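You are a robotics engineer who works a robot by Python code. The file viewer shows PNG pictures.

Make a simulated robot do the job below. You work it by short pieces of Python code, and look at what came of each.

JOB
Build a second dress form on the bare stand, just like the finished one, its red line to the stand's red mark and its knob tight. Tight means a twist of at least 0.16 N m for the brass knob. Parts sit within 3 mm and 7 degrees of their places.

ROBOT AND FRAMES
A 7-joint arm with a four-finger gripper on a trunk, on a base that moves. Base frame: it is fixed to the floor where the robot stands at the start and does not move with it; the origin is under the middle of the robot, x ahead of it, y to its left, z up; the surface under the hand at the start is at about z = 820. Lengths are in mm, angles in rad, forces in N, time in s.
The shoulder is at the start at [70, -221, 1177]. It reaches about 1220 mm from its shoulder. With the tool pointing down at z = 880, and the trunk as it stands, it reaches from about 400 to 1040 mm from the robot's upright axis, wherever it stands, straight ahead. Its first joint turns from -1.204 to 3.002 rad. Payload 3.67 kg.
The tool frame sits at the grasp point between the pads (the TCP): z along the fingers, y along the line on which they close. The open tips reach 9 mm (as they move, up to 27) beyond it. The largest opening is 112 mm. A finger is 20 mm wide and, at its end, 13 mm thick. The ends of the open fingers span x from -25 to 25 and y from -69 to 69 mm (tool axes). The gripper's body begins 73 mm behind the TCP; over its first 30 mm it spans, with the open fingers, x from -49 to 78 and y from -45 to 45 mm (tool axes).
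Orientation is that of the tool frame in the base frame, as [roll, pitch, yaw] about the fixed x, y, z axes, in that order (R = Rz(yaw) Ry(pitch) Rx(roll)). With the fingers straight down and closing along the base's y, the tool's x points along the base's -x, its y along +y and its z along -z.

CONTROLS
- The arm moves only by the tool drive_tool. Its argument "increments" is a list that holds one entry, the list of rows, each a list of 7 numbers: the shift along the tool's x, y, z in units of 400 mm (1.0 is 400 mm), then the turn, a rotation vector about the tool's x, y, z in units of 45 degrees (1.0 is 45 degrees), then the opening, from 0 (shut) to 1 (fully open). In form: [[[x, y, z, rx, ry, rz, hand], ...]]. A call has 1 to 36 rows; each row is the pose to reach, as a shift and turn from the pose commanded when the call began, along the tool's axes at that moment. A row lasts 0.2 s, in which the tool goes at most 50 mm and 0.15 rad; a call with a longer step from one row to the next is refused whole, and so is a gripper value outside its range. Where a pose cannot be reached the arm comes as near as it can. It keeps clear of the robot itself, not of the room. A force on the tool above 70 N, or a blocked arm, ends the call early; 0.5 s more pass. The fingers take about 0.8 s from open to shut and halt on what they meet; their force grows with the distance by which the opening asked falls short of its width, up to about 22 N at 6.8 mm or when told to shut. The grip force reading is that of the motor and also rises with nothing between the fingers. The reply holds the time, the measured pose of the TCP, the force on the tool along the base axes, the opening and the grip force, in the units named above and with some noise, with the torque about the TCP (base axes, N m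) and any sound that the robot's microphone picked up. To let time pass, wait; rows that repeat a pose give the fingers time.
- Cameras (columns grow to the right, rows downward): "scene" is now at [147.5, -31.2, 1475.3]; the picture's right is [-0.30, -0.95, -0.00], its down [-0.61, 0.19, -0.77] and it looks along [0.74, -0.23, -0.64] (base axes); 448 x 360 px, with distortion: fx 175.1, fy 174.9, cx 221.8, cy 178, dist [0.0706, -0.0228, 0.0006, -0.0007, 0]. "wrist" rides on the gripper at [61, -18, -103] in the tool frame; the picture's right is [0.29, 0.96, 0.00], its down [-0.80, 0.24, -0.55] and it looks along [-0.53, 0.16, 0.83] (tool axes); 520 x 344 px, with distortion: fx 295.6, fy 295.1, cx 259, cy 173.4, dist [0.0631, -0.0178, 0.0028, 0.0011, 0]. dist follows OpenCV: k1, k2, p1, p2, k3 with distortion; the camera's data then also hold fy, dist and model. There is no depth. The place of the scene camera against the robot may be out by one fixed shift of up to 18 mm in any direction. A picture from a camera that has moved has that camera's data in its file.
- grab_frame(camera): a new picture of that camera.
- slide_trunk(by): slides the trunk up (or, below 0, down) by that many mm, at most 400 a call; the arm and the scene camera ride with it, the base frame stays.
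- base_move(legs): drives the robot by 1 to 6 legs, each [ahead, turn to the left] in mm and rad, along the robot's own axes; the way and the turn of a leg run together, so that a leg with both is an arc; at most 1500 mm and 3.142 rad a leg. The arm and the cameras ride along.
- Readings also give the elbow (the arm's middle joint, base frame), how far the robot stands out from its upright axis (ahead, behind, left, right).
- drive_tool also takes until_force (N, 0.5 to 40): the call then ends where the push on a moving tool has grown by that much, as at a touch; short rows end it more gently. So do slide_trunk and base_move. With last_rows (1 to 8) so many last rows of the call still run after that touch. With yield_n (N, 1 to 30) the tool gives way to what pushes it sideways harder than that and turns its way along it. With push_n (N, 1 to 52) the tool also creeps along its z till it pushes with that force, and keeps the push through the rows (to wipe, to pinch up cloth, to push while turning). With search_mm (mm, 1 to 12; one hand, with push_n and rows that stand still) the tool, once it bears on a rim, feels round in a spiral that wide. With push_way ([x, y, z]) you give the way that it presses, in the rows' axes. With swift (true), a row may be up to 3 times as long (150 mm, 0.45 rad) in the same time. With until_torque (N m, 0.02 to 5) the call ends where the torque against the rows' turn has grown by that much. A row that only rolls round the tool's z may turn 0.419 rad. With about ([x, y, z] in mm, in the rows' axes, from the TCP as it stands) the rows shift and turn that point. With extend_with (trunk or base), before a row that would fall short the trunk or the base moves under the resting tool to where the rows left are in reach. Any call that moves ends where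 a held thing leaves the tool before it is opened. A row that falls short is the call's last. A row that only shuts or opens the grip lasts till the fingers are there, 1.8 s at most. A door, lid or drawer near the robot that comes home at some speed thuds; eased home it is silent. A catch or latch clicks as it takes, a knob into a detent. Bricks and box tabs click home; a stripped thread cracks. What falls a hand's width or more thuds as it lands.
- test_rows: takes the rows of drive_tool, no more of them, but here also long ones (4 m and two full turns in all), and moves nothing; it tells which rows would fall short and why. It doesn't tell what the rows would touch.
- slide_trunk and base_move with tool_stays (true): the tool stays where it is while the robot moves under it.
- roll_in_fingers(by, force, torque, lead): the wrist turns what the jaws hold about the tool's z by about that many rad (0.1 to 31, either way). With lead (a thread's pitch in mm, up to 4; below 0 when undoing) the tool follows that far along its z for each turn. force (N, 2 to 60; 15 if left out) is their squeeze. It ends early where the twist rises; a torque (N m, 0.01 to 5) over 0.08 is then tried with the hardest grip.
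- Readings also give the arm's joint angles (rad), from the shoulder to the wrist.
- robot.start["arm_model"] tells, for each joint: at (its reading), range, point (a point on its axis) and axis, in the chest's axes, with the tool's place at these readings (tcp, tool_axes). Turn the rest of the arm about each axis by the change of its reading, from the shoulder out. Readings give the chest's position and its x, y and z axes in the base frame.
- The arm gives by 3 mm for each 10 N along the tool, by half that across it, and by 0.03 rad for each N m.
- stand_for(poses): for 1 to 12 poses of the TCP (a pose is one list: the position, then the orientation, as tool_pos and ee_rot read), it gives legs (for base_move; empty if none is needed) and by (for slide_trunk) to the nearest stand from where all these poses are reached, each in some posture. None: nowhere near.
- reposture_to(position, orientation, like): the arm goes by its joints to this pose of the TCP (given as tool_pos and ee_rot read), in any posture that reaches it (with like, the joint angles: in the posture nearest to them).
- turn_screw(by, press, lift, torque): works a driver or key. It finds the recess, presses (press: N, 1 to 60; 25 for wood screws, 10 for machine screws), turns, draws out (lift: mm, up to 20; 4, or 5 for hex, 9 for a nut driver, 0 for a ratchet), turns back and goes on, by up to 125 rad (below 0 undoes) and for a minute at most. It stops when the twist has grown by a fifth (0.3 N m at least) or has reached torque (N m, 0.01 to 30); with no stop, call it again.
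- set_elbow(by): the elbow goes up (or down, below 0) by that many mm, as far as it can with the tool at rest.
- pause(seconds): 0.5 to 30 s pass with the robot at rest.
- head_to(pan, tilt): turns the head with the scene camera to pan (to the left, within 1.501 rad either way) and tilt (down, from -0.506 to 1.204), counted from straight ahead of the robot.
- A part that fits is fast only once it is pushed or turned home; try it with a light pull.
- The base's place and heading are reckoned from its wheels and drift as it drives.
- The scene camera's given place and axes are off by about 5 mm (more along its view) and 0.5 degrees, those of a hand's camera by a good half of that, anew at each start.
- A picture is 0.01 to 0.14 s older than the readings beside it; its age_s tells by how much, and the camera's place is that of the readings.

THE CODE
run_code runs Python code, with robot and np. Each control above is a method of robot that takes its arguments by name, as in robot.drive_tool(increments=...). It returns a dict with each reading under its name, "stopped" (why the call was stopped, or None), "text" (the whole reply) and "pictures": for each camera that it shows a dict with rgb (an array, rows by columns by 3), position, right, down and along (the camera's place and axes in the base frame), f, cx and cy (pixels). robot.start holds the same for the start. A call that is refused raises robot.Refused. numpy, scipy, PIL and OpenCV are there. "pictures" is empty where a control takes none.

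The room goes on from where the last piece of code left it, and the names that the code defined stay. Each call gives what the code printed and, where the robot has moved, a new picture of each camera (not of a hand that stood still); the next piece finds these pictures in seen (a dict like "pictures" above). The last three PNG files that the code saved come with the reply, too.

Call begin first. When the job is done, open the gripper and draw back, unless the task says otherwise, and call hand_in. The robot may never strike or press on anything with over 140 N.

Request:
begin()

```text
The code runs in /workdir/runs/start0.
t: 0.0
tool_pos: [597.2, -312.1, 1116.2]
ee_rot: [3.141, 0.002, -3.14]
wrist_force: [-0.3, -0.8, 0.1]
moment: [-0.02, 0.01, 0.0]
opening: 112.0
finger_force: 0.1
joint angles: [2.882, 0.274, -0.019, 2.108, -0.368, -0.791, 0.171]
elbow: [231.5, -363.6, 1651.9]
trunk travel left (down, up): [-625.0, 215.0]
robot x, y, heading: [-1.1, -3.2, 0.001]
stands out: [659.0, 280.0, 300.0, 437.0]
chest position: [0.9, -0.4, 1176.6]
chest axes: [[1.0, 0.0, -0.0001], [0.0, 1.0, 0.0004], [0.0001, -0.0004, 1.0]]
head pan, tilt: [-0.304, 0.688]
at 0 s; pictures: scene, wrist
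```

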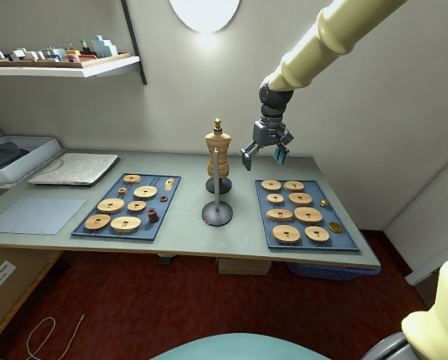

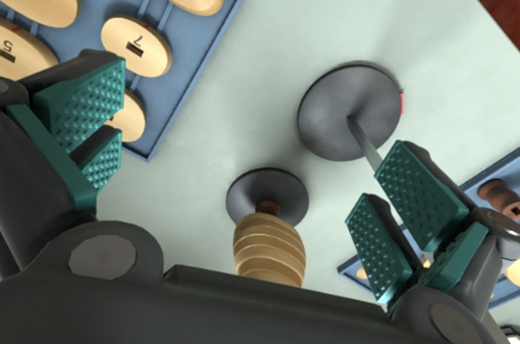

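```python
import cv2, json
from PIL import Image
s=robot.start
for k,v in s.items():
    if k!='pictures': print(k, v)
for c,p in s['pictures'].items():
    print(c,{k:(v if k!='rgb' else v.shape) for k,v in p.items()})
def save(p,name,k=3,box=None):
    im=p['rgb'] if isinstance(p,dict) else p
    if box: im=im[box[1]:box[3],box[0]:box[2]]
    im=cv2.resize(im,None,fx=k,fy=k,interpolation=cv2.INTER_CUBIC)
    Image.fromarray(im).save(name)
save(s['pictures']['scene'],'a.png',5,(60,100,380,270))
save(s['pictures']['wrist'],'b.png',2)
```

```text
stopped None
text t: 0.0
tool_pos: [597.2, -312.1, 1116.2]
ee_rot: [3.141, 0.002, -3.14]
wrist_force: [-0.3, -0.8, 0.1]
moment: [-0.02, 0.01, 0.0]
opening: 112.0
finger_force: 0.1
joint angles: [2.882, 0.274, -0.019, 2.108, -0.368, -0.791, 0.171]
elbow: [231.5, -363.6, 1651.9]
trunk travel left (down, up): [-625.0, 215.0]
robot x, y, heading: [-1.1, -3.2, 0.001]
stands out: [659.0, 280.0, 300.0, 437.0]
chest position: [0.9, -0.4, 1176.6]
chest axes: [[1.0, 0.0, -0.0001], [0.0, 1.0, 0.0004], [0.0001, -0.0004, 1.0]]
head pan, tilt: [-0.304, 0.688]
t 0.0
tool_pos [597.2, -312.1, 1116.2]
ee_rot [3.141, 0.002, -3.14]
wrist_force [-0.3, -0.8, 0.1]
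moment [-0.02, 0.01, 0.0]
opening 112.0
finger_force 0.1
joint angles [2.882, 0.274, -0.019, 2.108, -0.368, -0.791, 0.171]
elbow [231.5, -363.6, 1651.9]
trunk travel left (down, up) [-625.0, 215.0]
robot x, y, heading [-1.1, -3.2, 0.001]
stands out [659.0, 280.0, 300.0, 437.0]
chest position [0.9, -0.4, 1176.6]
chest axes [[1.0, 0.0, -0.0001], [0.0, 1.0, 0.0004], [0.0001, -0.0004, 1.0]]
head pan, tilt [-0.304, 0.688]
arm_model {'at': [2.88101, 0.27332, -0.01937, 2.10818, -0.36809, -0.79133, 0.17122], 'range': [[-1.15192, 2.96706], [-0.40143, 2.56563], [-2.56563, 2.56563], [0.03491, 2.51327], [-2.86234, 2.86234], [-2.00713, 2.00713], [-3.00197, 3.00197]], 'point': [[69.8, -135.7, 0.1], [69.8, -221.0, 0.2], [108.5, -263.1, 145.3], [234.0, -361.9, 474.5], [367.7, -352.0, 391.0], [596.8, -312.2, 161.9], [596.9, -312.2, 106.9]], 'axis': [[0.0, -1.0, 0.0004], [0.9663, -0.0001, -0.2574], [0.2479, -0.2696, 0.9305], [0.0881, 0.9628, 0.2555], [0.7019, 0.122, -0.7018], [0.1721, -0.9851, 0.0009], [0.0017, -0.0007, -1.0]], 'slides': [False, False, False, False, False, False, False], 'tcp': [597.1, -312.3, -59.6], 'tool_axes': [[-1.0, -0.0017, -0.0017], [-0.0017, 1.0, -0.0007], [0.0017, -0.0007, -1.0]]}
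scene {'position': array([ 147.5,  -31.2, 1475.3]), 'right': array([-2.999e-01, -9.540e-01, -3.000e-04]), 'down': array([-0.6062,  0.1908, -0.7721]), 'along': array([ 0.7366, -0.2313, -0.6356]), 'f': 175.1, 'cx': 221.8, 'cy': 178.0, 'fy': 174.9, 'dist': array([ 0.0706, -0.0228,  0.0006, -0.0007,  0.    ]), 'model': 'radial', 'age_s': 0.041, 'rgb': (360, 448, 3)}
wrist {'position': array([ 536.3, -331.5, 1218.5]), 'right': array([-2.899e-01,  9.570e-01, -1.000e-04]), 'down': array([0.795 , 0.2409, 0.5568]), 'along': array([ 0.5328,  0.1613, -0.8306]), 'f': 295.6, 'cx': 259.0, 'cy': 173.4, 'fy': 295.1, 'dist': array([ 0.0631, -0.0178,  0.0028,  0.0011,  0.    ]), 'model': 'radial', 'age_s': 0.041, 'rgb': (344, 520, 3)}
at 0 s; pictures: a.png, b.png
```

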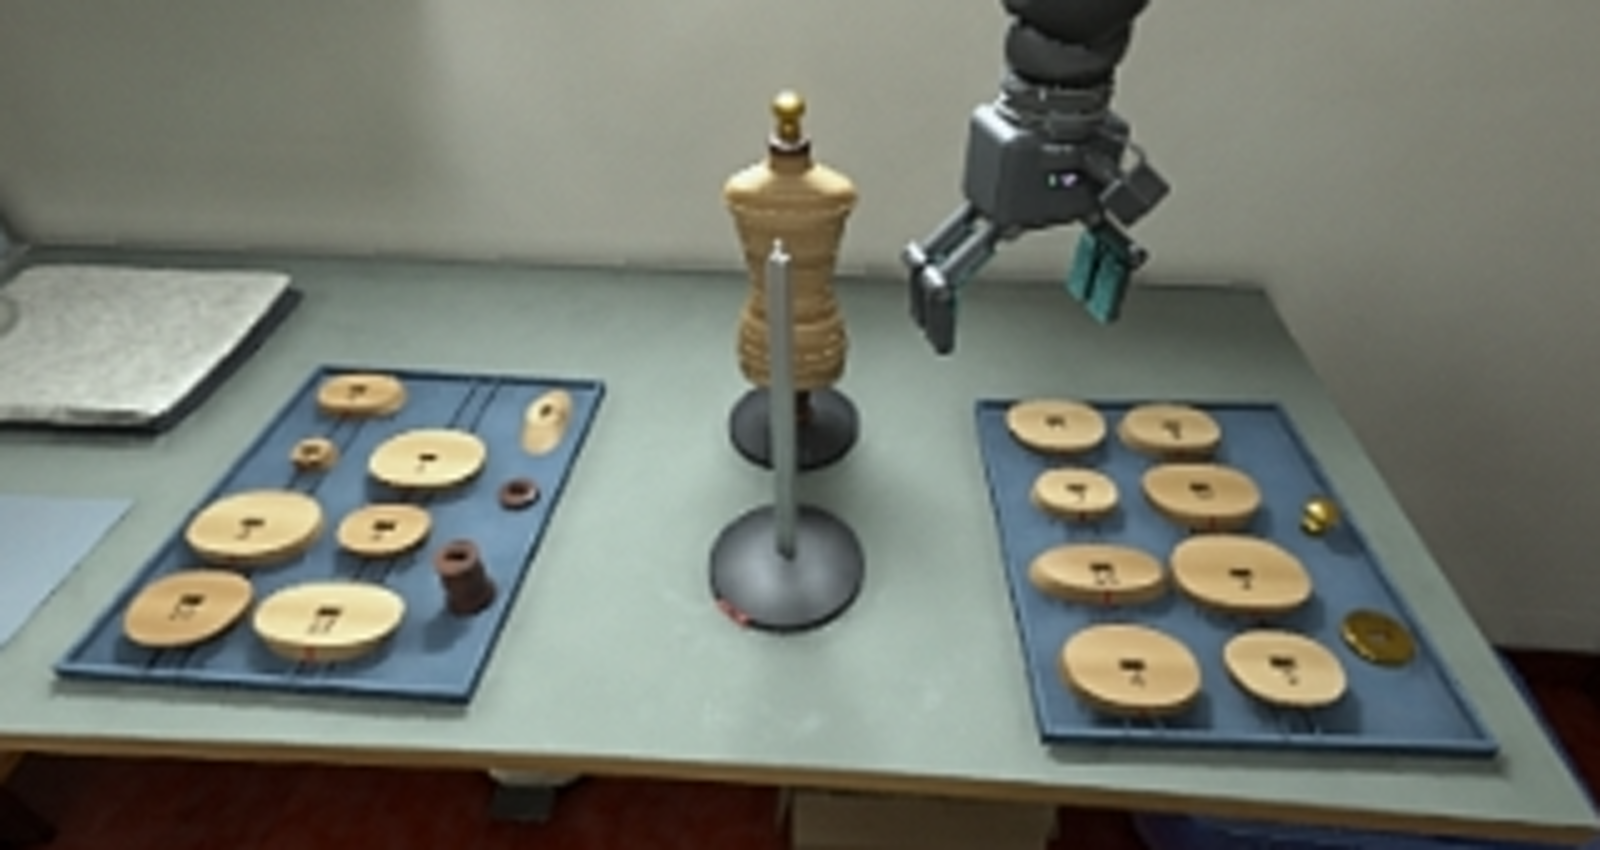

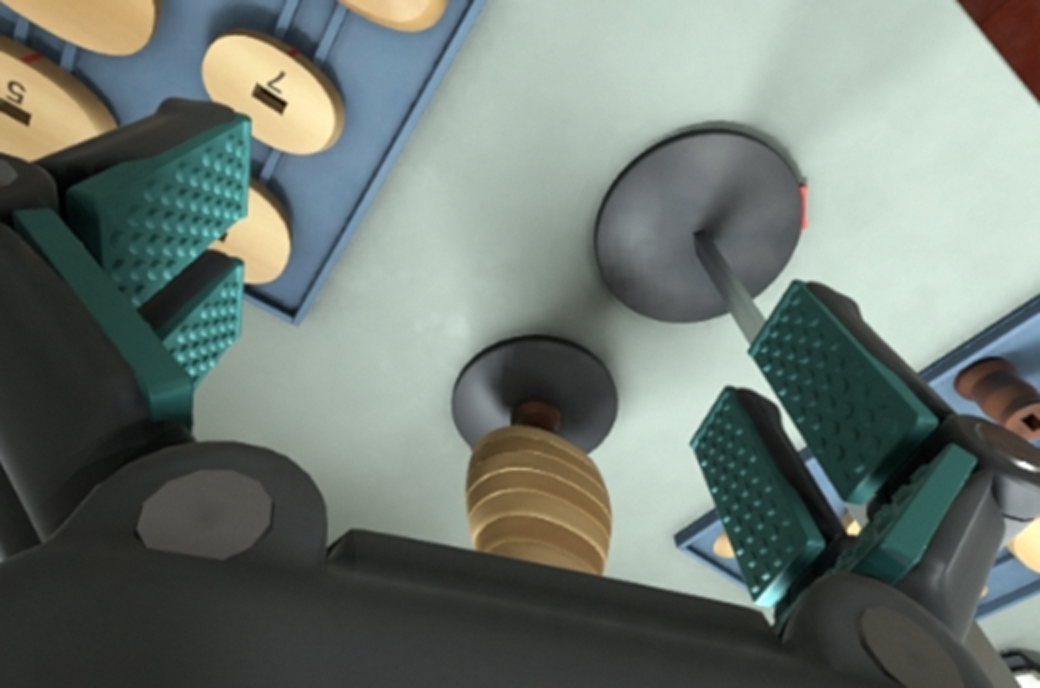

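```python
from scipy.spatial.transform import Rotation as Rot
import time
def Rm(rpy): return Rot.from_euler('xyz',rpy).as_matrix()
def ray(p,uv):
    K=np.array([[p['f'],0,p['cx']],[0,p['fy'],p['cy']],[0,0,1.]])
    uv=np.array(uv,float).reshape(-1,1,2)
    n=cv2.undistortPointsIter(uv,K,np.array(p['dist'],float),None,None,(cv2.TERM_CRITERIA_COUNT|cv2.TERM_CRITERIA_EPS,40,1e-9)).reshape(-1,2)
    d=n[:,:1]*p['right']+n[:,1:]*p['down']+p['along']
    return d/np.linalg.norm(d,axis=1,keepdims=True)
def onz(p,uv,z):
    d=ray(p,uv); t=(z-p['position'][2])/d[:,2]
    r=p['position']+d*t[:,None]
    return r[0] if np.ndim(uv)==1 else r
def proj(p,X):
    one=np.ndim(X)==1
    X=np.array(X,float).reshape(-1,3)-p['position']
    x=X@p['right'];y=X@p['down'];z=X@p['along']
    x=x/z;y=y/z;k1,k2,p1,p2,k3=p['dist'];r2=x*x+y*y
    f=1+k1*r2+k2*r2*r2+k3*r2**3
    xd=x*f+2*p1*x*y+p2*(r2+2*x*x);yd=y*f+p1*(r2+2*y*y)+2*p2*x*y
    r=np.stack([p['f']*xd+p['cx'],p['fy']*yd+p['cy']],1)
    return r[0] if one else r
def tri(obs):
    A=np.zeros((3,3));b=np.zeros(3)
    for p,uv in obs:
        d=ray(p,uv)[0];M=np.eye(3)-np.outer(d,d);A+=M;b+=M@p['position']
    X=np.linalg.solve(A,b)
    return X,[np.round(proj(p,X)-np.array(uv),1) for p,uv in obs]
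np.set_printoptions(precision=2,suppress=True,linewidth=150)
S=s['pictures']['scene'];W=s['pictures']['wrist']
f=lambda u,v:(60+u/5,100+v/5)
for n,uv in dict(bare=(787,565),fin=(795,425),LT1=(55,672),LT2=(468,700),LT3=(605,383),LT4=(320,368),RT1=(1043,742),RT2=(1497,750),RT3=(1283,403),RT4=(977,403),edge1=(0,735),edge2=(1590,830),back1=(1265,290),back2=(100,245)).items():
    print(n,onz(S,f(*uv),825))
print(tri([(S,f(787,552)),(W,(351,119))]))
print(onz(W,(351,117),835),onz(W,(267,200),835))
```

```text
bare [ 660.74 -170.69  825.  ]
fin [ 847.22 -234.55  825.  ]
LT1 [740.6  426.61 825.  ]
LT2 [608.02 112.54 825.  ]
LT3 [985.54 -43.05 825.  ]
LT4 [1113.94  270.83  825.  ]
RT1 [ 435.61 -312.26  825.  ]
RT2 [ 333.72 -637.61  825.  ]
RT3 [ 718.68 -771.43  825.  ]
RT4 [ 821.02 -444.38  825.  ]
edge1 [690.48 447.59 825.  ]
edge2 [ 269.87 -647.25  825.  ]
back1 [ 919.14 -909.98  825.  ]
back2 [1505.07  582.81  825.  ]
(array([ 653.42, -169.19,  852.08]), [array([0. , 0.1]), array([0.1, 0.2])])
[ 655.97 -163.19  835.  ] [ 829.41 -228.88  835.  ]
at 0 s; pictures: none, as the robot has not moved
```

```python
st={'r':s,'g':1.0}
def upd(r):
    st['r']=r; return r
def pose():
    r=st['r']; return np.array(r['tool_pos'],float),Rm(r['ee_rot'])
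def brief(r=None):
    r=r or st['r']
    print('t',r['t'],'pos',r['tool_pos'],'rot',r['ee_rot'],'F',r['wrist_force'],'M',r['moment'],'open',r['opening'],r['finger_force'],'stop',r['stopped'],'q',r['joint angles'])
def mkrows(wps,g=None,step=40,rstep=0.12,base=None,hold=0):
    p0,R0=base or pose(); g=st['g'] if g is None else g
    rows=[];pp,RR=p0,R0
    for p,R in wps:
        p=np.array(p,float); R=RR if R is None else R
        rv=Rot.from_matrix(RR.T@R).as_rotvec()
        n=int(max(1,np.ceil(np.linalg.norm(p-pp)/step),np.ceil(np.linalg.norm(rv)/rstep)))
        for i in range(1,n+1):
            pi=pp+(p-pp)*i/n; Ri=RR@Rot.from_rotvec(rv*i/n).as_matrix()
            rows.append([*(R0.T@(pi-p0)/400),*(Rot.from_matrix(R0.T@Ri).as_rotvec()/(np.pi/4)),g])
        pp,RR=p,R
    rows+= [rows[-1]]*hold
    return [[float(x) for x in r] for r in rows]
def test(p,R=None):
    r=robot.test_rows(increments=[mkrows([(p,R)],step=100,rstep=0.3)]); return r['text']
def go(p,R=None,g=None,step=40,rstep=0.12,hold=0,quiet=False,**kw):
    if g is not None: st['g']=g
    rows=mkrows([(p,R)],step=step,rstep=rstep,hold=hold)
    while len(rows)>36:
        r=upd(robot.drive_tool(increments=[rows[:30]],**kw))
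        if r['stopped']: brief(); return r
        rows=mkrows([(p,R)],step=step,rstep=rstep,hold=hold)
    r=upd(robot.drive_tool(increments=[rows],**kw))
    if not quiet or r['stopped']: brief()
    return r
def Rz(a): return Rot.from_euler('z',a,degrees=True).as_matrix()
def Ry(a): return Rot.from_euler('y',a,degrees=True).as_matrix()
def Rx(a): return Rot.from_euler('x',a,degrees=True).as_matrix()
RD=np.diag([-1.,1,-1])
def TR(yaw,tilt=0): # tilt>0: fingers point ahead (along yaw), camera side (+x) then is below; tilt<0: fingers point back
    return Rz(yaw)@Ry(-tilt)@RD
def shot(c='wrist'):
    r=robot.grab_frame(camera=c); return r['pictures'][c]
print(TR(0,30))
print(test([597,-312,1260]))
r=go([597,-312,1260])
print(r['text']); print(r['pictures'].keys())
print(test([480,-520,1100],TR(-21,-20)))
```

```text
[[-0.87  0.    0.5 ]
 [ 0.    1.    0.  ]
 [-0.5   0.   -0.87]]
every row is in reach
t 2.6 pos [595.3, -312.7, 1260.4] rot [3.14, 0.004, -3.14] F [0.1, 0.2, -0.3] M [0.02, -0.02, 0.02] open 112.0 0.1 stop None q [2.96, -0.215, -0.36, 1.97, 0.3, -1.089, -0.469]
t: 2.6
tool_pos: [595.3, -312.7, 1260.4]
ee_rot: [3.14, 0.004, -3.14]
wrist_force: [0.1, 0.2, -0.3]
moment: [0.02, -0.02, 0.02]
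opening: 112.0
finger_force: 0.1
joint angles: [2.96, -0.215, -0.36, 1.97, 0.3, -1.089, -0.469]
elbow: [194.7, -122.0, 1672.5]
joints allow a turn about the tool's z of: [0.0, -2.443]
trunk travel left (down, up): [-625.0, 215.0]
robot x, y, heading: [-1.1, -3.2, 0.001]
stands out: [660.0, 280.0, 300.0, 391.0]
chest position: [1.1, -0.8, 1176.5]
chest axes: [[1.0, 0.0001, -0.0004], [-0.0001, 1.0, 0.0008], [0.0004, -0.0008, 1.0]]
head pan, tilt: [-0.305, 0.688]
dict_keys([])
every row is in reach
at 3 s; pictures: scene, wrist
```

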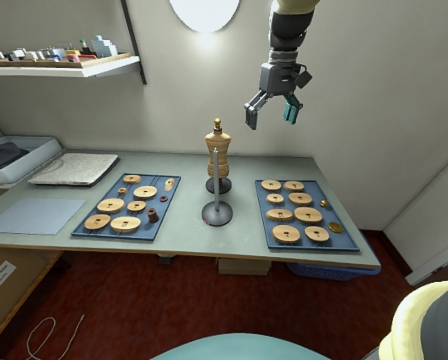

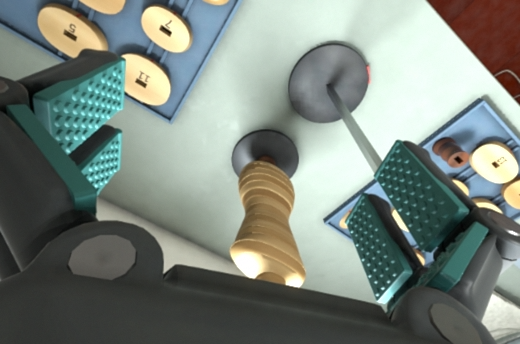

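```python
P={}
P['s0']=s['pictures']['scene'];P['w0']=s['pictures']['wrist'];P['w1']=seen['wrist']
CAM=np.array([61,-18,-103.])
def camat(c,R): return np.array(c,float)-R@CAM
R=TR(-21,-20)
r=go(camat([560,-560,1270],R),R)
P['r1']=shot(); save(P['r1'],'a.png',3)
```

```text
t 5.1 pos [589.6, -553.2, 1153.2] rot [3.141, -0.353, 2.78] F [0.8, -0.5, 0.2] M [0.0, 0.0, 0.0] open 112.0 0.2 stop None q [2.59, 0.077, -0.667, 1.705, 0.178, -1.295, -0.384]
at 5 s; pictures: scene, wrist, a.png
```

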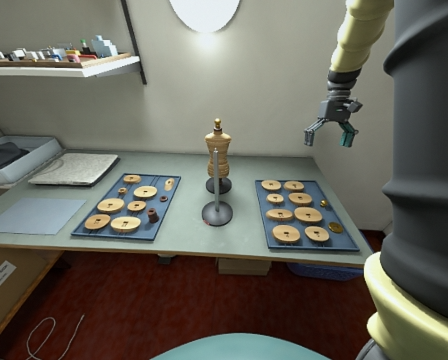

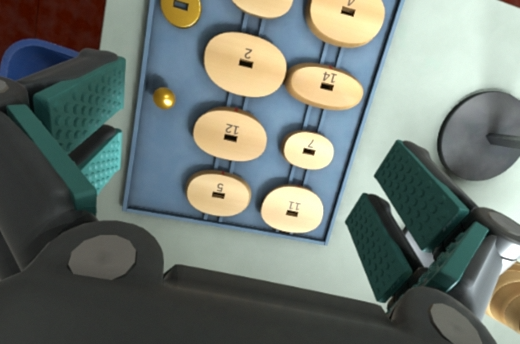

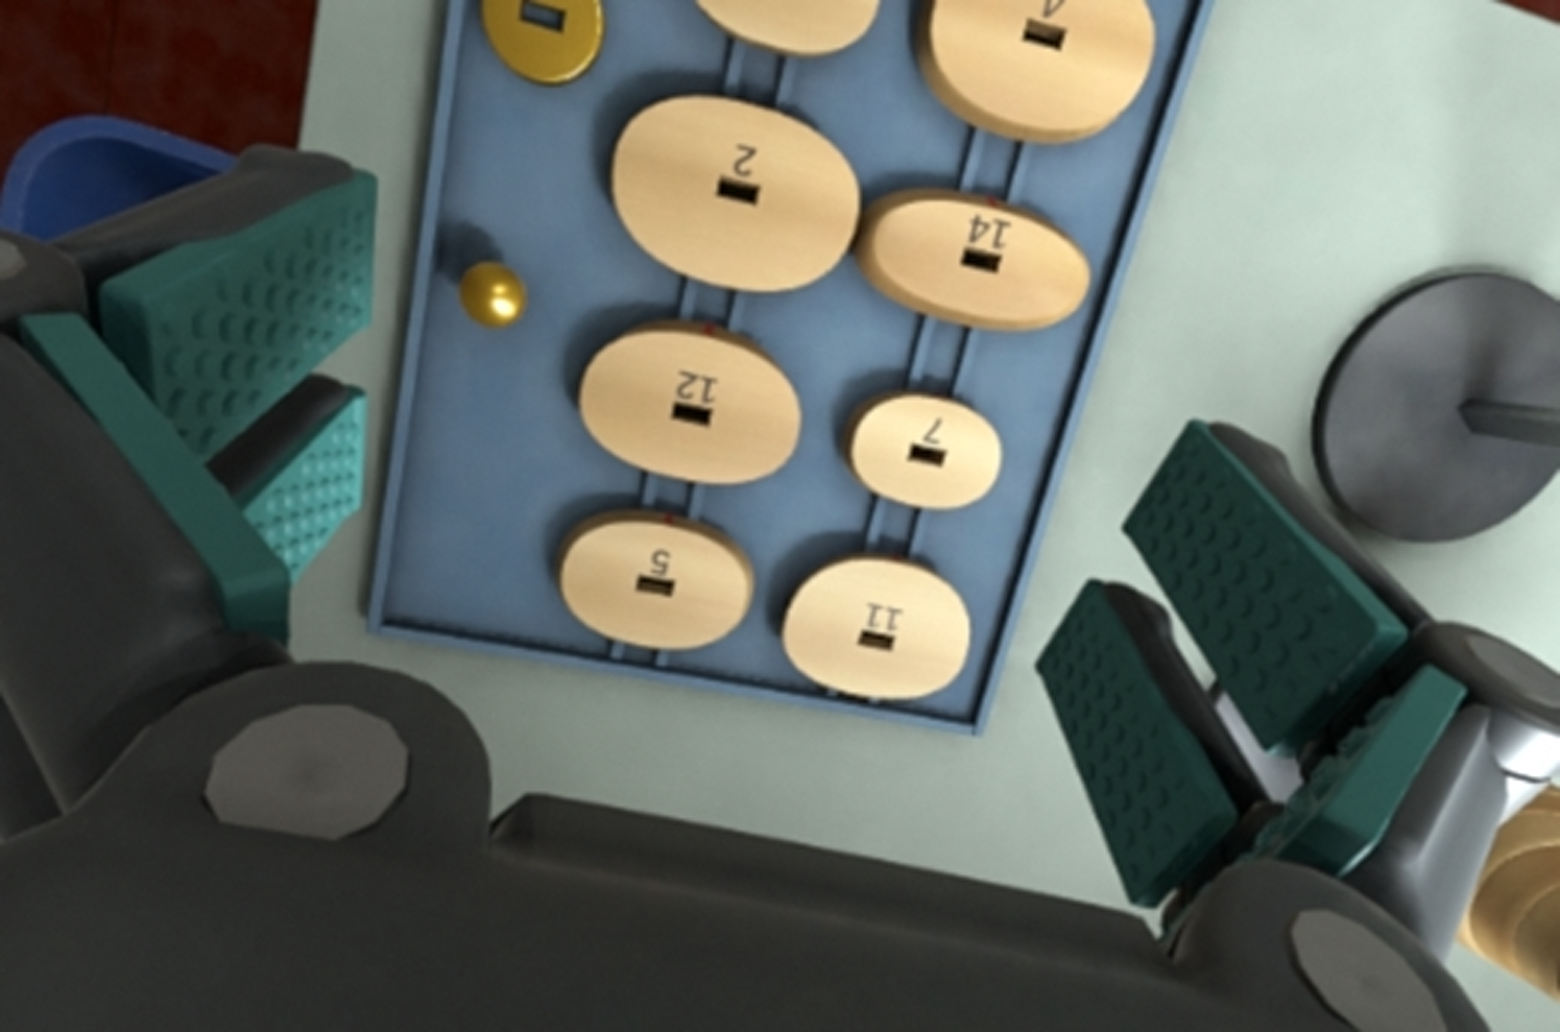

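```python
R=TR(-21,-25)
r=go(camat([450,-500,1230],R),R)
P['r2']=shot(); save(P['r2'],'a.png',3)
```

```text
t 7.1 pos [468.2, -484.6, 1110.2] rot [-3.138, -0.429, 2.771] F [-0.4, 0.4, -0.1] M [-0.01, -0.02, 0.03] open 112.0 0.0 stop None q [2.688, -0.009, -0.672, 2.051, 0.166, -1.155, -0.407]
at 7 s; pictures: scene, wrist, a.png
```

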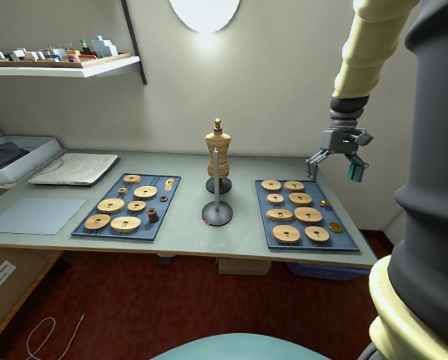

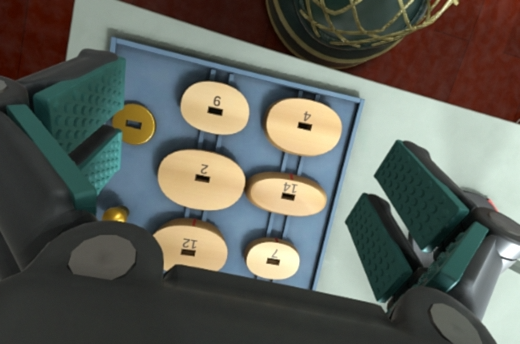

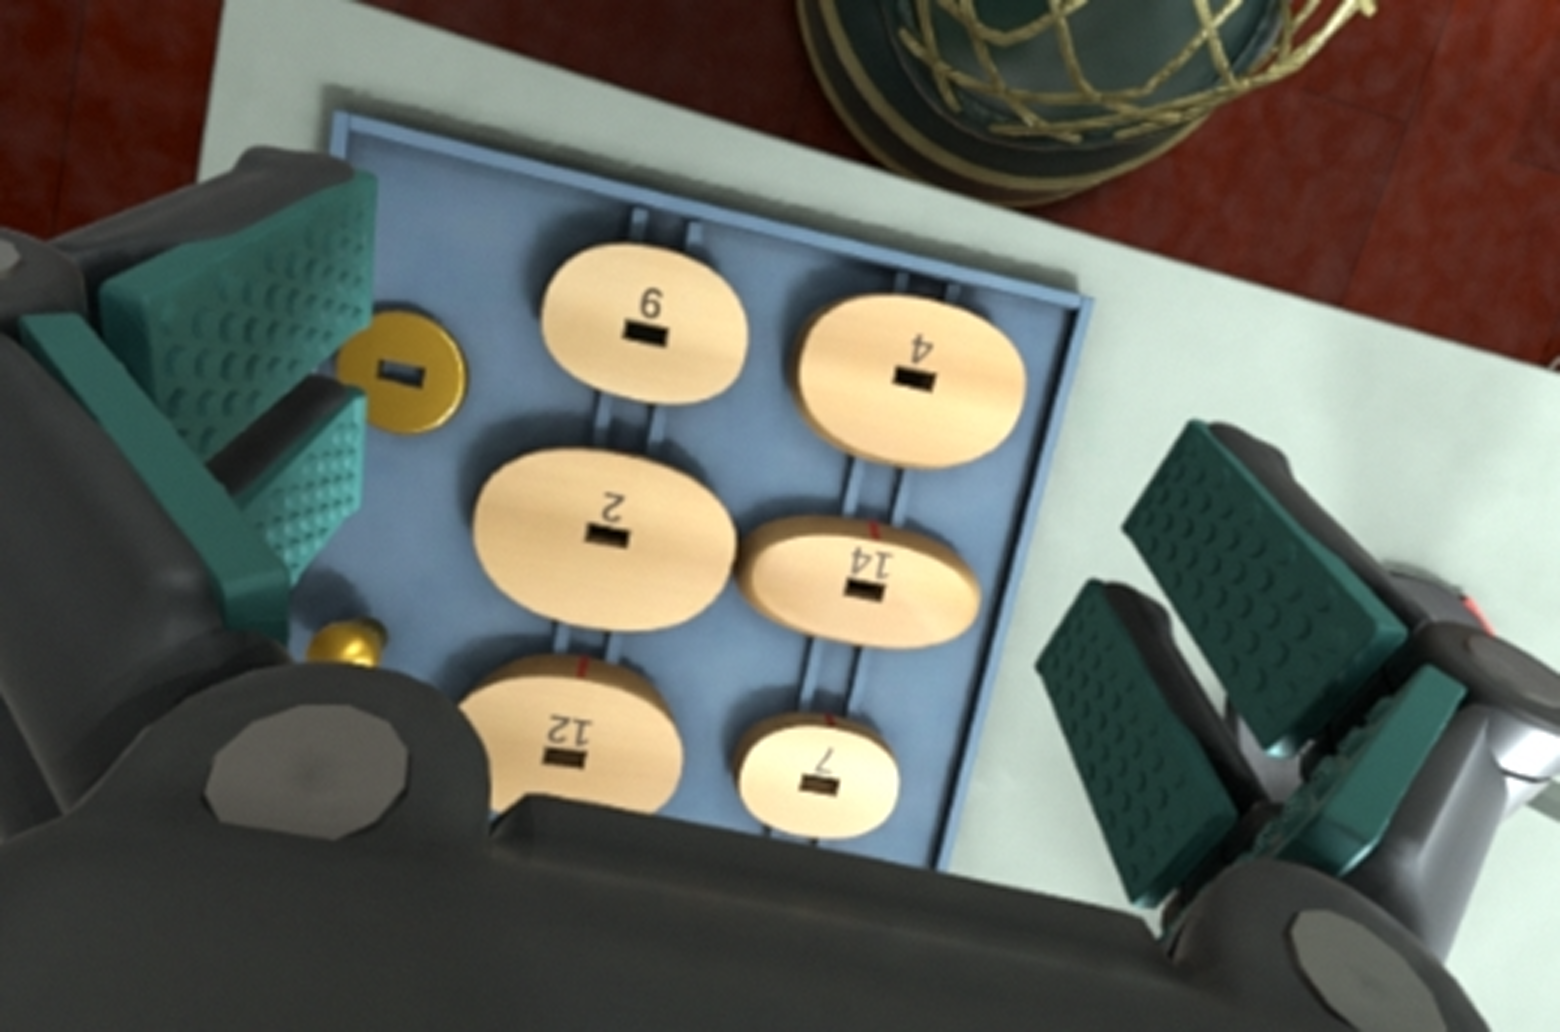

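```python
print(tri([(S,(217.6,118.3)),(P['s0'],(217.6,118.3))]) if 0 else '')
d=ray(S,(217.6,118.3))[0]; t=(835-S['position'][0])/d[0]; print('knob top',S['position']+d*t)
d=ray(S,(215.6,148))[0]; t=(655-S['position'][0])/d[0]; print('rod top',S['position']+d*t)
R=TR(-21,-20)
r=go([560,-400,1270],R)
print(test([760,150,1270],R))
r=go([720,0,1270],R)
P['m1']=shot(); 
print(test(camat([760,200,1250],R),R))
r=go(camat([760,200,1250],R),R)
P['l1']=shot(); save(P['m1'],'b.png',2); save(P['l1'],'a.png',3)
```

```text
knob top [ 835.   -229.18 1204.44]
rod top [ 655.   -168.53 1175.08]
t 8.8 pos [559.3, -400.2, 1270.0] rot [-3.141, -0.351, 2.776] F [0.0, -0.4, 0.3] M [0.03, -0.01, 0.04] open 112.0 0.0 stop None q [2.8, -0.164, -0.579, 1.829, 0.246, -1.464, -0.279]
every row is in reach
t 12.2 pos [723.8, -1.4, 1271.4] rot [3.141, -0.351, 2.776] F [0.6, -0.9, -0.7] M [0.03, 0.02, 0.02] open 112.0 0.1 stop None q [2.655, -0.173, 0.173, 1.417, 0.262, -1.515, 0.534]
every row is in reach
t 15.1 pos [771.3, 190.3, 1138.2] rot [-3.137, -0.349, 2.776] F [-0.2, -0.8, -0.5] M [0.0, 0.02, 0.01] open 112.0 0.1 stop stopped in row 7: the arm was blocked (hand on something outside); the commanded pose is now the measured one q [2.325, -0.239, 0.485, 1.145, 0.07, -1.4, 0.869]
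at 15 s; pictures: scene, wrist, b.png, a.png
```

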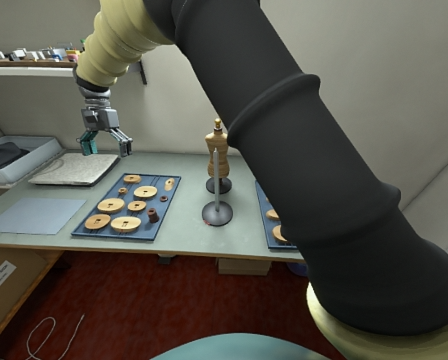

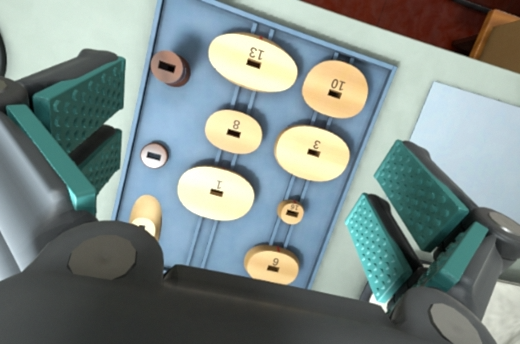

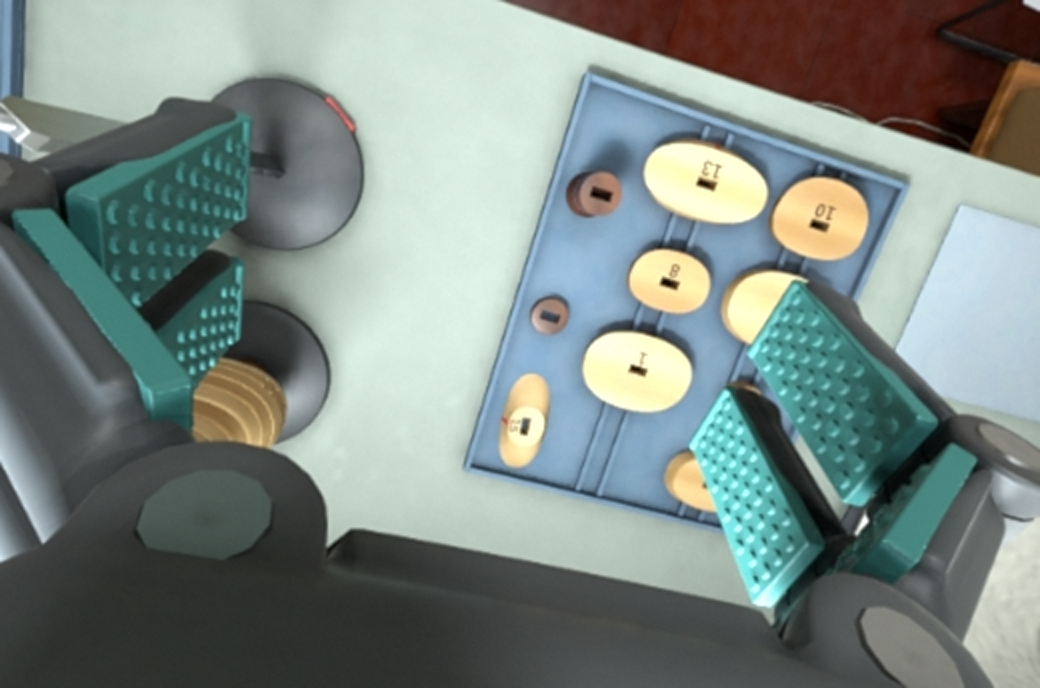

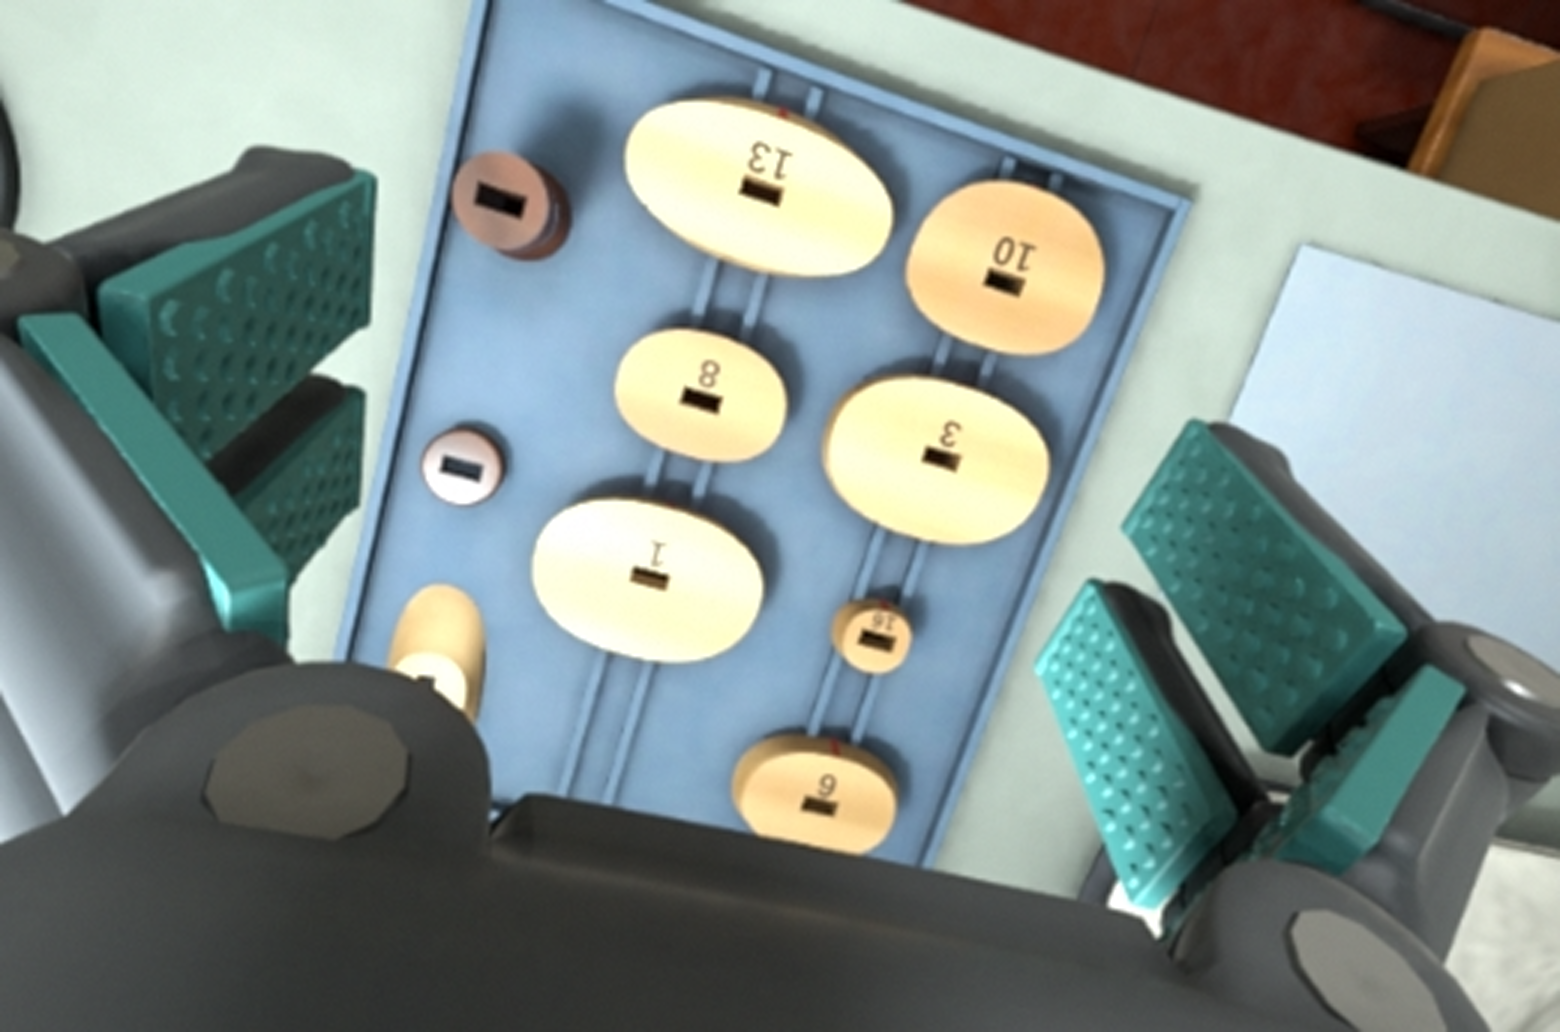

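```python
print(r['text'])
P['s_block']=seen['scene']
save(P['s_block'],'a.png',6,(0,20,170,170))
def onplane(p,uv,n,dd):
    d=ray(p,uv)[0]; n=np.array(n); t=(dd-p['position']@n)/(d@n); return p['position']+d*t
nw=np.array([0.931,-0.365,0])
B=onplane(S,(140,59),nw,1188); print('shelf back right',B)
print('front right',onz(S,(83,72),B[2]),'front left',onz(S,(0,70),B[2]))
r=go([735,100,1190],pose()[1],step=20)
P['s_after']=shot('scene')
save(P['s_after'],'b.png',6,(0,20,170,170))
save(S,'c.png',6,(0,20,170,170))
```

```text
t: 15.1
tool_pos: [771.3, 190.3, 1138.2]
ee_rot: [-3.137, -0.349, 2.776]
wrist_force: [-0.2, -0.8, -0.5]
moment: [0.0, 0.02, 0.01]
opening: 112.0
finger_force: 0.1
joint angles: [2.325, -0.239, 0.485, 1.145, 0.07, -1.4, 0.869]
elbow: [457.3, -81.1, 1496.2]
joints allow a turn about the tool's z of: [0.349, -4.363]
the wrist leant on something, up to 44 N
trunk travel left (down, up): [-625.0, 215.0]
robot x, y, heading: [-1.0, -3.2, 0.001]
stands out: [910.0, 280.0, 300.0, 302.0]
chest position: [-0.2, 0.5, 1177.4]
chest axes: [[1.0, 0.0003, -0.0004], [-0.0003, 1.0, -0.0001], [0.0004, 0.0001, 1.0]]
head pan, tilt: [-0.305, 0.688]
stops so far: 1
stopped in row 7: the arm was blocked (hand on something outside); the commanded pose is now the measured one
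shelf back right [1289.63   34.66 1360.34]
front right [ 954.    202.15 1360.34] front left [1063.42  474.49 1360.34]
t 16.8 pos [734.6, 98.9, 1189.8] rot [-3.139, -0.349, 2.776] F [-0.1, 0.0, 0.0] M [0.04, 0.0, -0.01] open 112.0 0.0 stop None q [2.482, -0.108, 0.466, 1.365, 0.054, -1.381, 0.81]
at 17 s; pictures: scene, wrist, a.png, b.png, c.png
```

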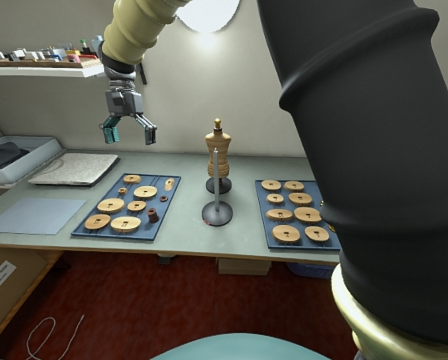

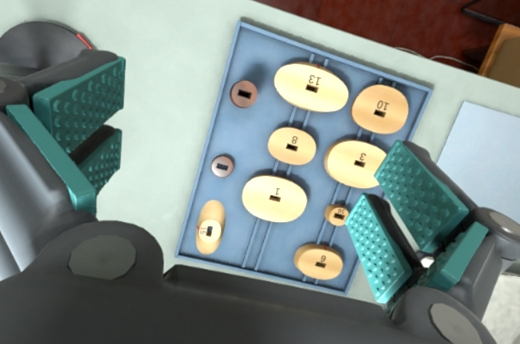

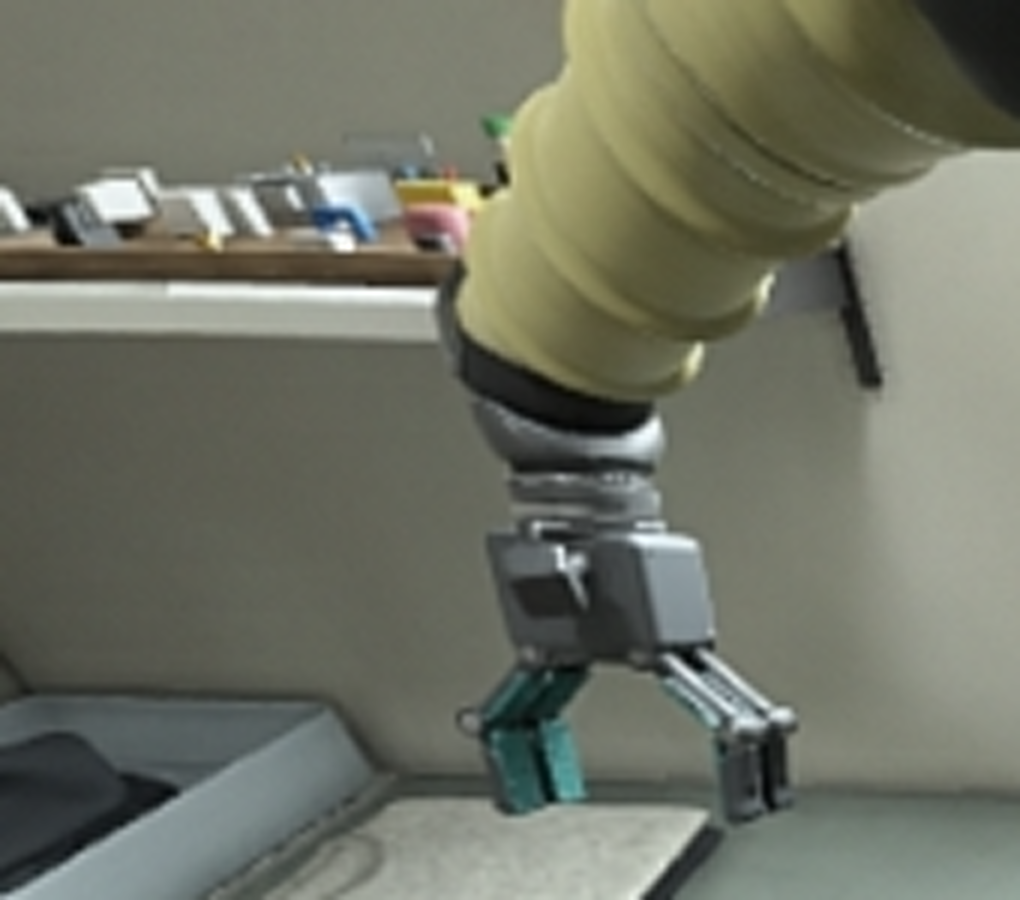

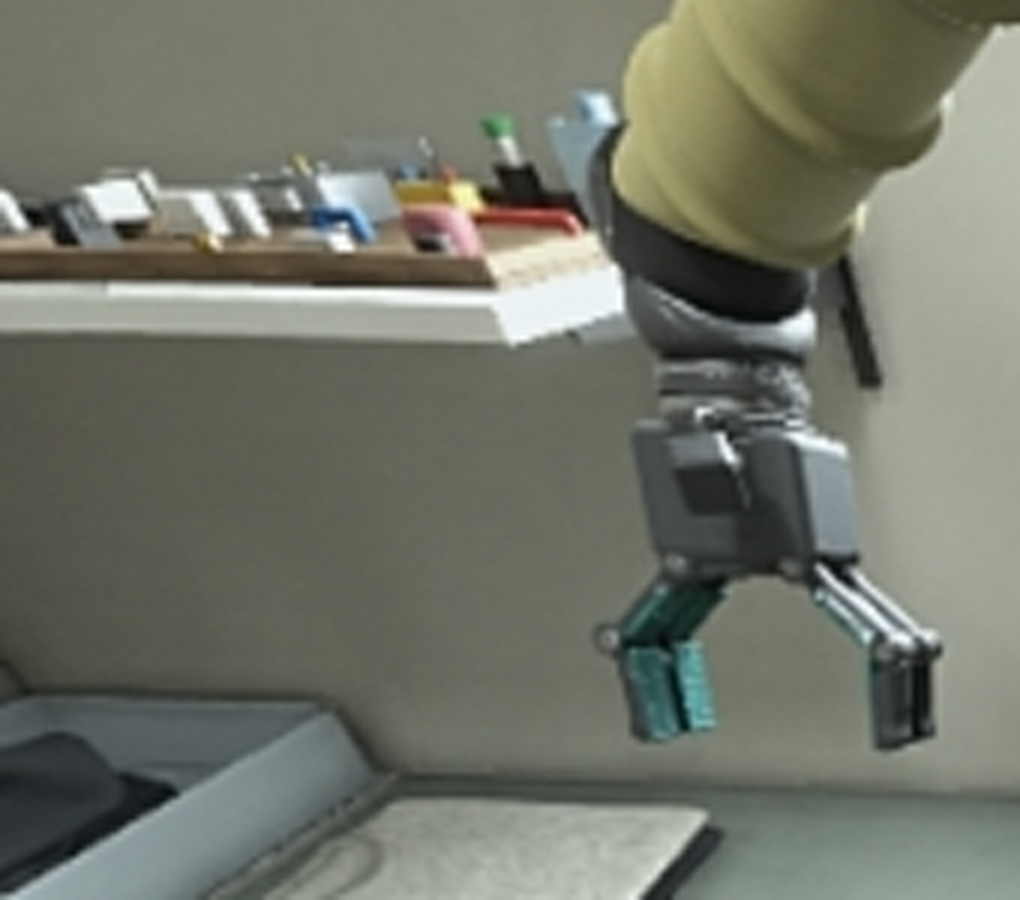

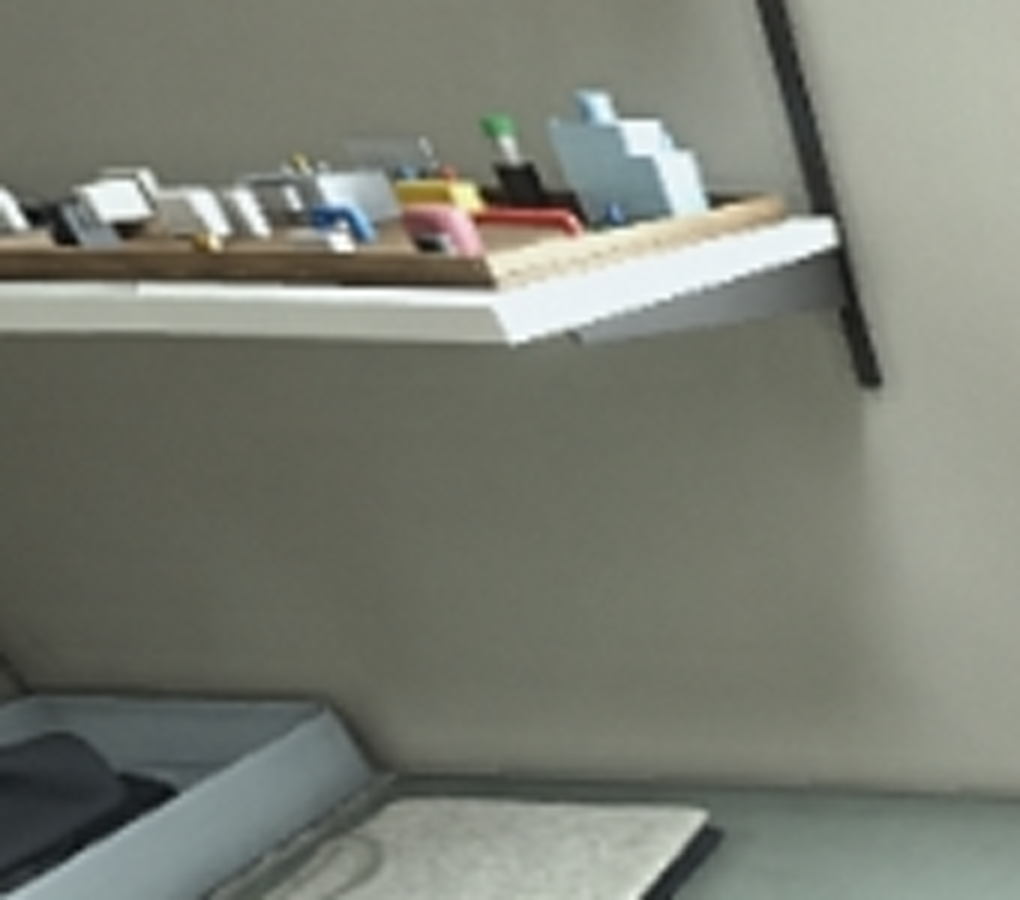

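```python
AM=s['arm_model']; q_at=np.array(AM['at']); AP=np.array(AM['point']); AX=np.array(AM['axis']); AX/=np.linalg.norm(AX,axis=1,keepdims=True)
QR=np.array(AM['range']); T0=np.array(AM['tcp']); RT0=np.array(AM['tool_axes']).T
def fk(q,chest=None):
    R=np.eye(3);t=np.zeros(3);pts=[];axs=[]
    for i in range(7):
        pts.append(R@AP[i]+t);axs.append(R@AX[i])
        Ri=Rot.from_rotvec(AX[i]*(q[i]-q_at[i])).as_matrix()
        t=R@(AP[i]-Ri@AP[i])+t;R=R@Ri
    cp,cR=chest or (np.array(st['r']['chest position']),np.array(st['r']['chest axes']).T)
    return cR@(R@T0+t)+cp,cR@R@RT0,np.array(pts)@cR.T+cp,np.array(axs)@cR.T
p,R_,pts,_=fk(st['r']['joint angles']); print(p,pose()[0],pts,st['r']['elbow'])
r=go([620,-20,1260],TR(-21,-10),step=30)
r=go([520,-250,1260],TR(-21,0),step=30)
print(r['text'])
for a in (-45,-90,-130,-160): print(a,test(pose()[0],TR(-21+a,0)))
```

```text
[ 733.42   99.13 1191.18] [ 734.6   98.9 1189.8] [[  69.11 -135.59 1177.45]
 [  69.15 -220.89 1177.51]
 [ 164.18 -204.13 1300.03]
 [ 410.61 -148.53 1564.73]
 [ 548.23  -77.44 1533.84]
 [ 804.97   72.52 1399.11]
 [ 787.22   79.15 1347.47]] [412.8, -150.1, 1562.9]
t 19.1 pos [619.2, -19.3, 1261.1] rot [-3.138, -0.18, 2.772] F [-1.0, 0.4, -0.4] M [0.0, 0.0, 0.0] open 112.0 0.0 stop None q [2.838, 0.042, 0.417, 1.78, -0.038, -1.23, 0.785]
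t 21.5 pos [521.8, -249.1, 1262.0] rot [3.136, 0.001, 2.776] F [0.0, 1.0, 0.1] M [-0.03, 0.03, -0.01] open 112.0 0.1 stop None q [2.962, 0.78, 0.565, 2.142, -0.764, -1.37, 1.161]
t: 21.5
tool_pos: [521.8, -249.1, 1262.0]
ee_rot: [3.136, 0.001, 2.776]
wrist_force: [0.0, 1.0, 0.1]
moment: [-0.03, 0.03, -0.01]
opening: 112.0
finger_force: 0.1
joint angles: [2.962, 0.78, 0.565, 2.142, -0.764, -1.37, 1.161]
elbow: [169.6, -575.1, 1551.8]
joints allow a turn about the tool's z of: [1.745, -4.538]
trunk travel left (down, up): [-625.0, 215.0]
robot x, y, heading: [-1.1, -3.2, 0.001]
stands out: [581.0, 280.0, 300.0, 669.0]
chest position: [-0.4, 1.3, 1176.5]
chest axes: [[1.0, 0.0001, -0.0003], [-0.0001, 1.0, -0.001], [0.0003, 0.001, 1.0]]
head pan, tilt: [-0.304, 0.688]
stops so far: 1
-45 every row is in reach
-90 every row is in reach
-130 would fall short: row 7, 8 (row 7: joint 1, 7 at its end (1 is at the shoulder); short by 1.0 mm and 0.122 rad; another posture of the arm reaches the last pose; with extend_with the robot looks for a place from which the rows are in reach)
-160 would fall short: row 7, 8, 9, 10 (row 7: joint 1, 7 at its end (1 is at the shoulder); short by 1.0 mm and 0.105 rad; another posture of the arm reaches the last pose; with extend_with the robot looks for a place from which the rows are in reach)
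at 22 s; pictures: scene, wrist
```

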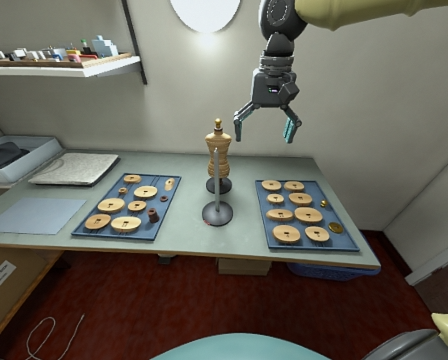

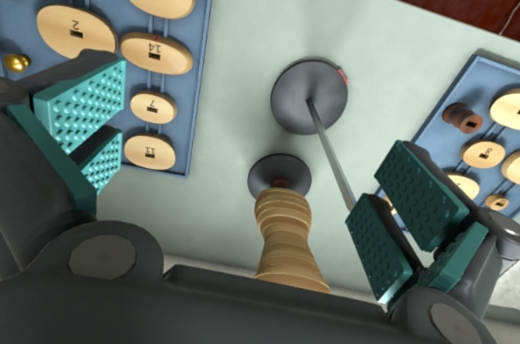

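```python
ims=[]
for pan,tilt in [(0.9,0.2),(-0.3,-0.1),(-1.4,0.2),(-0.9,1.1)]:
    upd(robot.head_to(pan=pan,tilt=tilt)); p=shot('scene'); P[f'h{pan}']=p; ims.append(p['rgb'])
save(np.vstack([np.hstack(ims[:2]),np.hstack(ims[2:])]),'a.png',2)
upd(robot.head_to(pan=-0.3,tilt=0.688)); brief()
```

```text
t 29.8 pos [521.1, -250.8, 1259.8] rot [3.138, 0.001, 2.774] F [-0.1, 0.0, 0.0] M [0.01, 0.04, 0.0] open 112.0 0.1 stop None q [2.962, 0.777, 0.564, 2.143, -0.766, -1.372, 1.161]
at 30 s; pictures: scene, wrist, a.png
```

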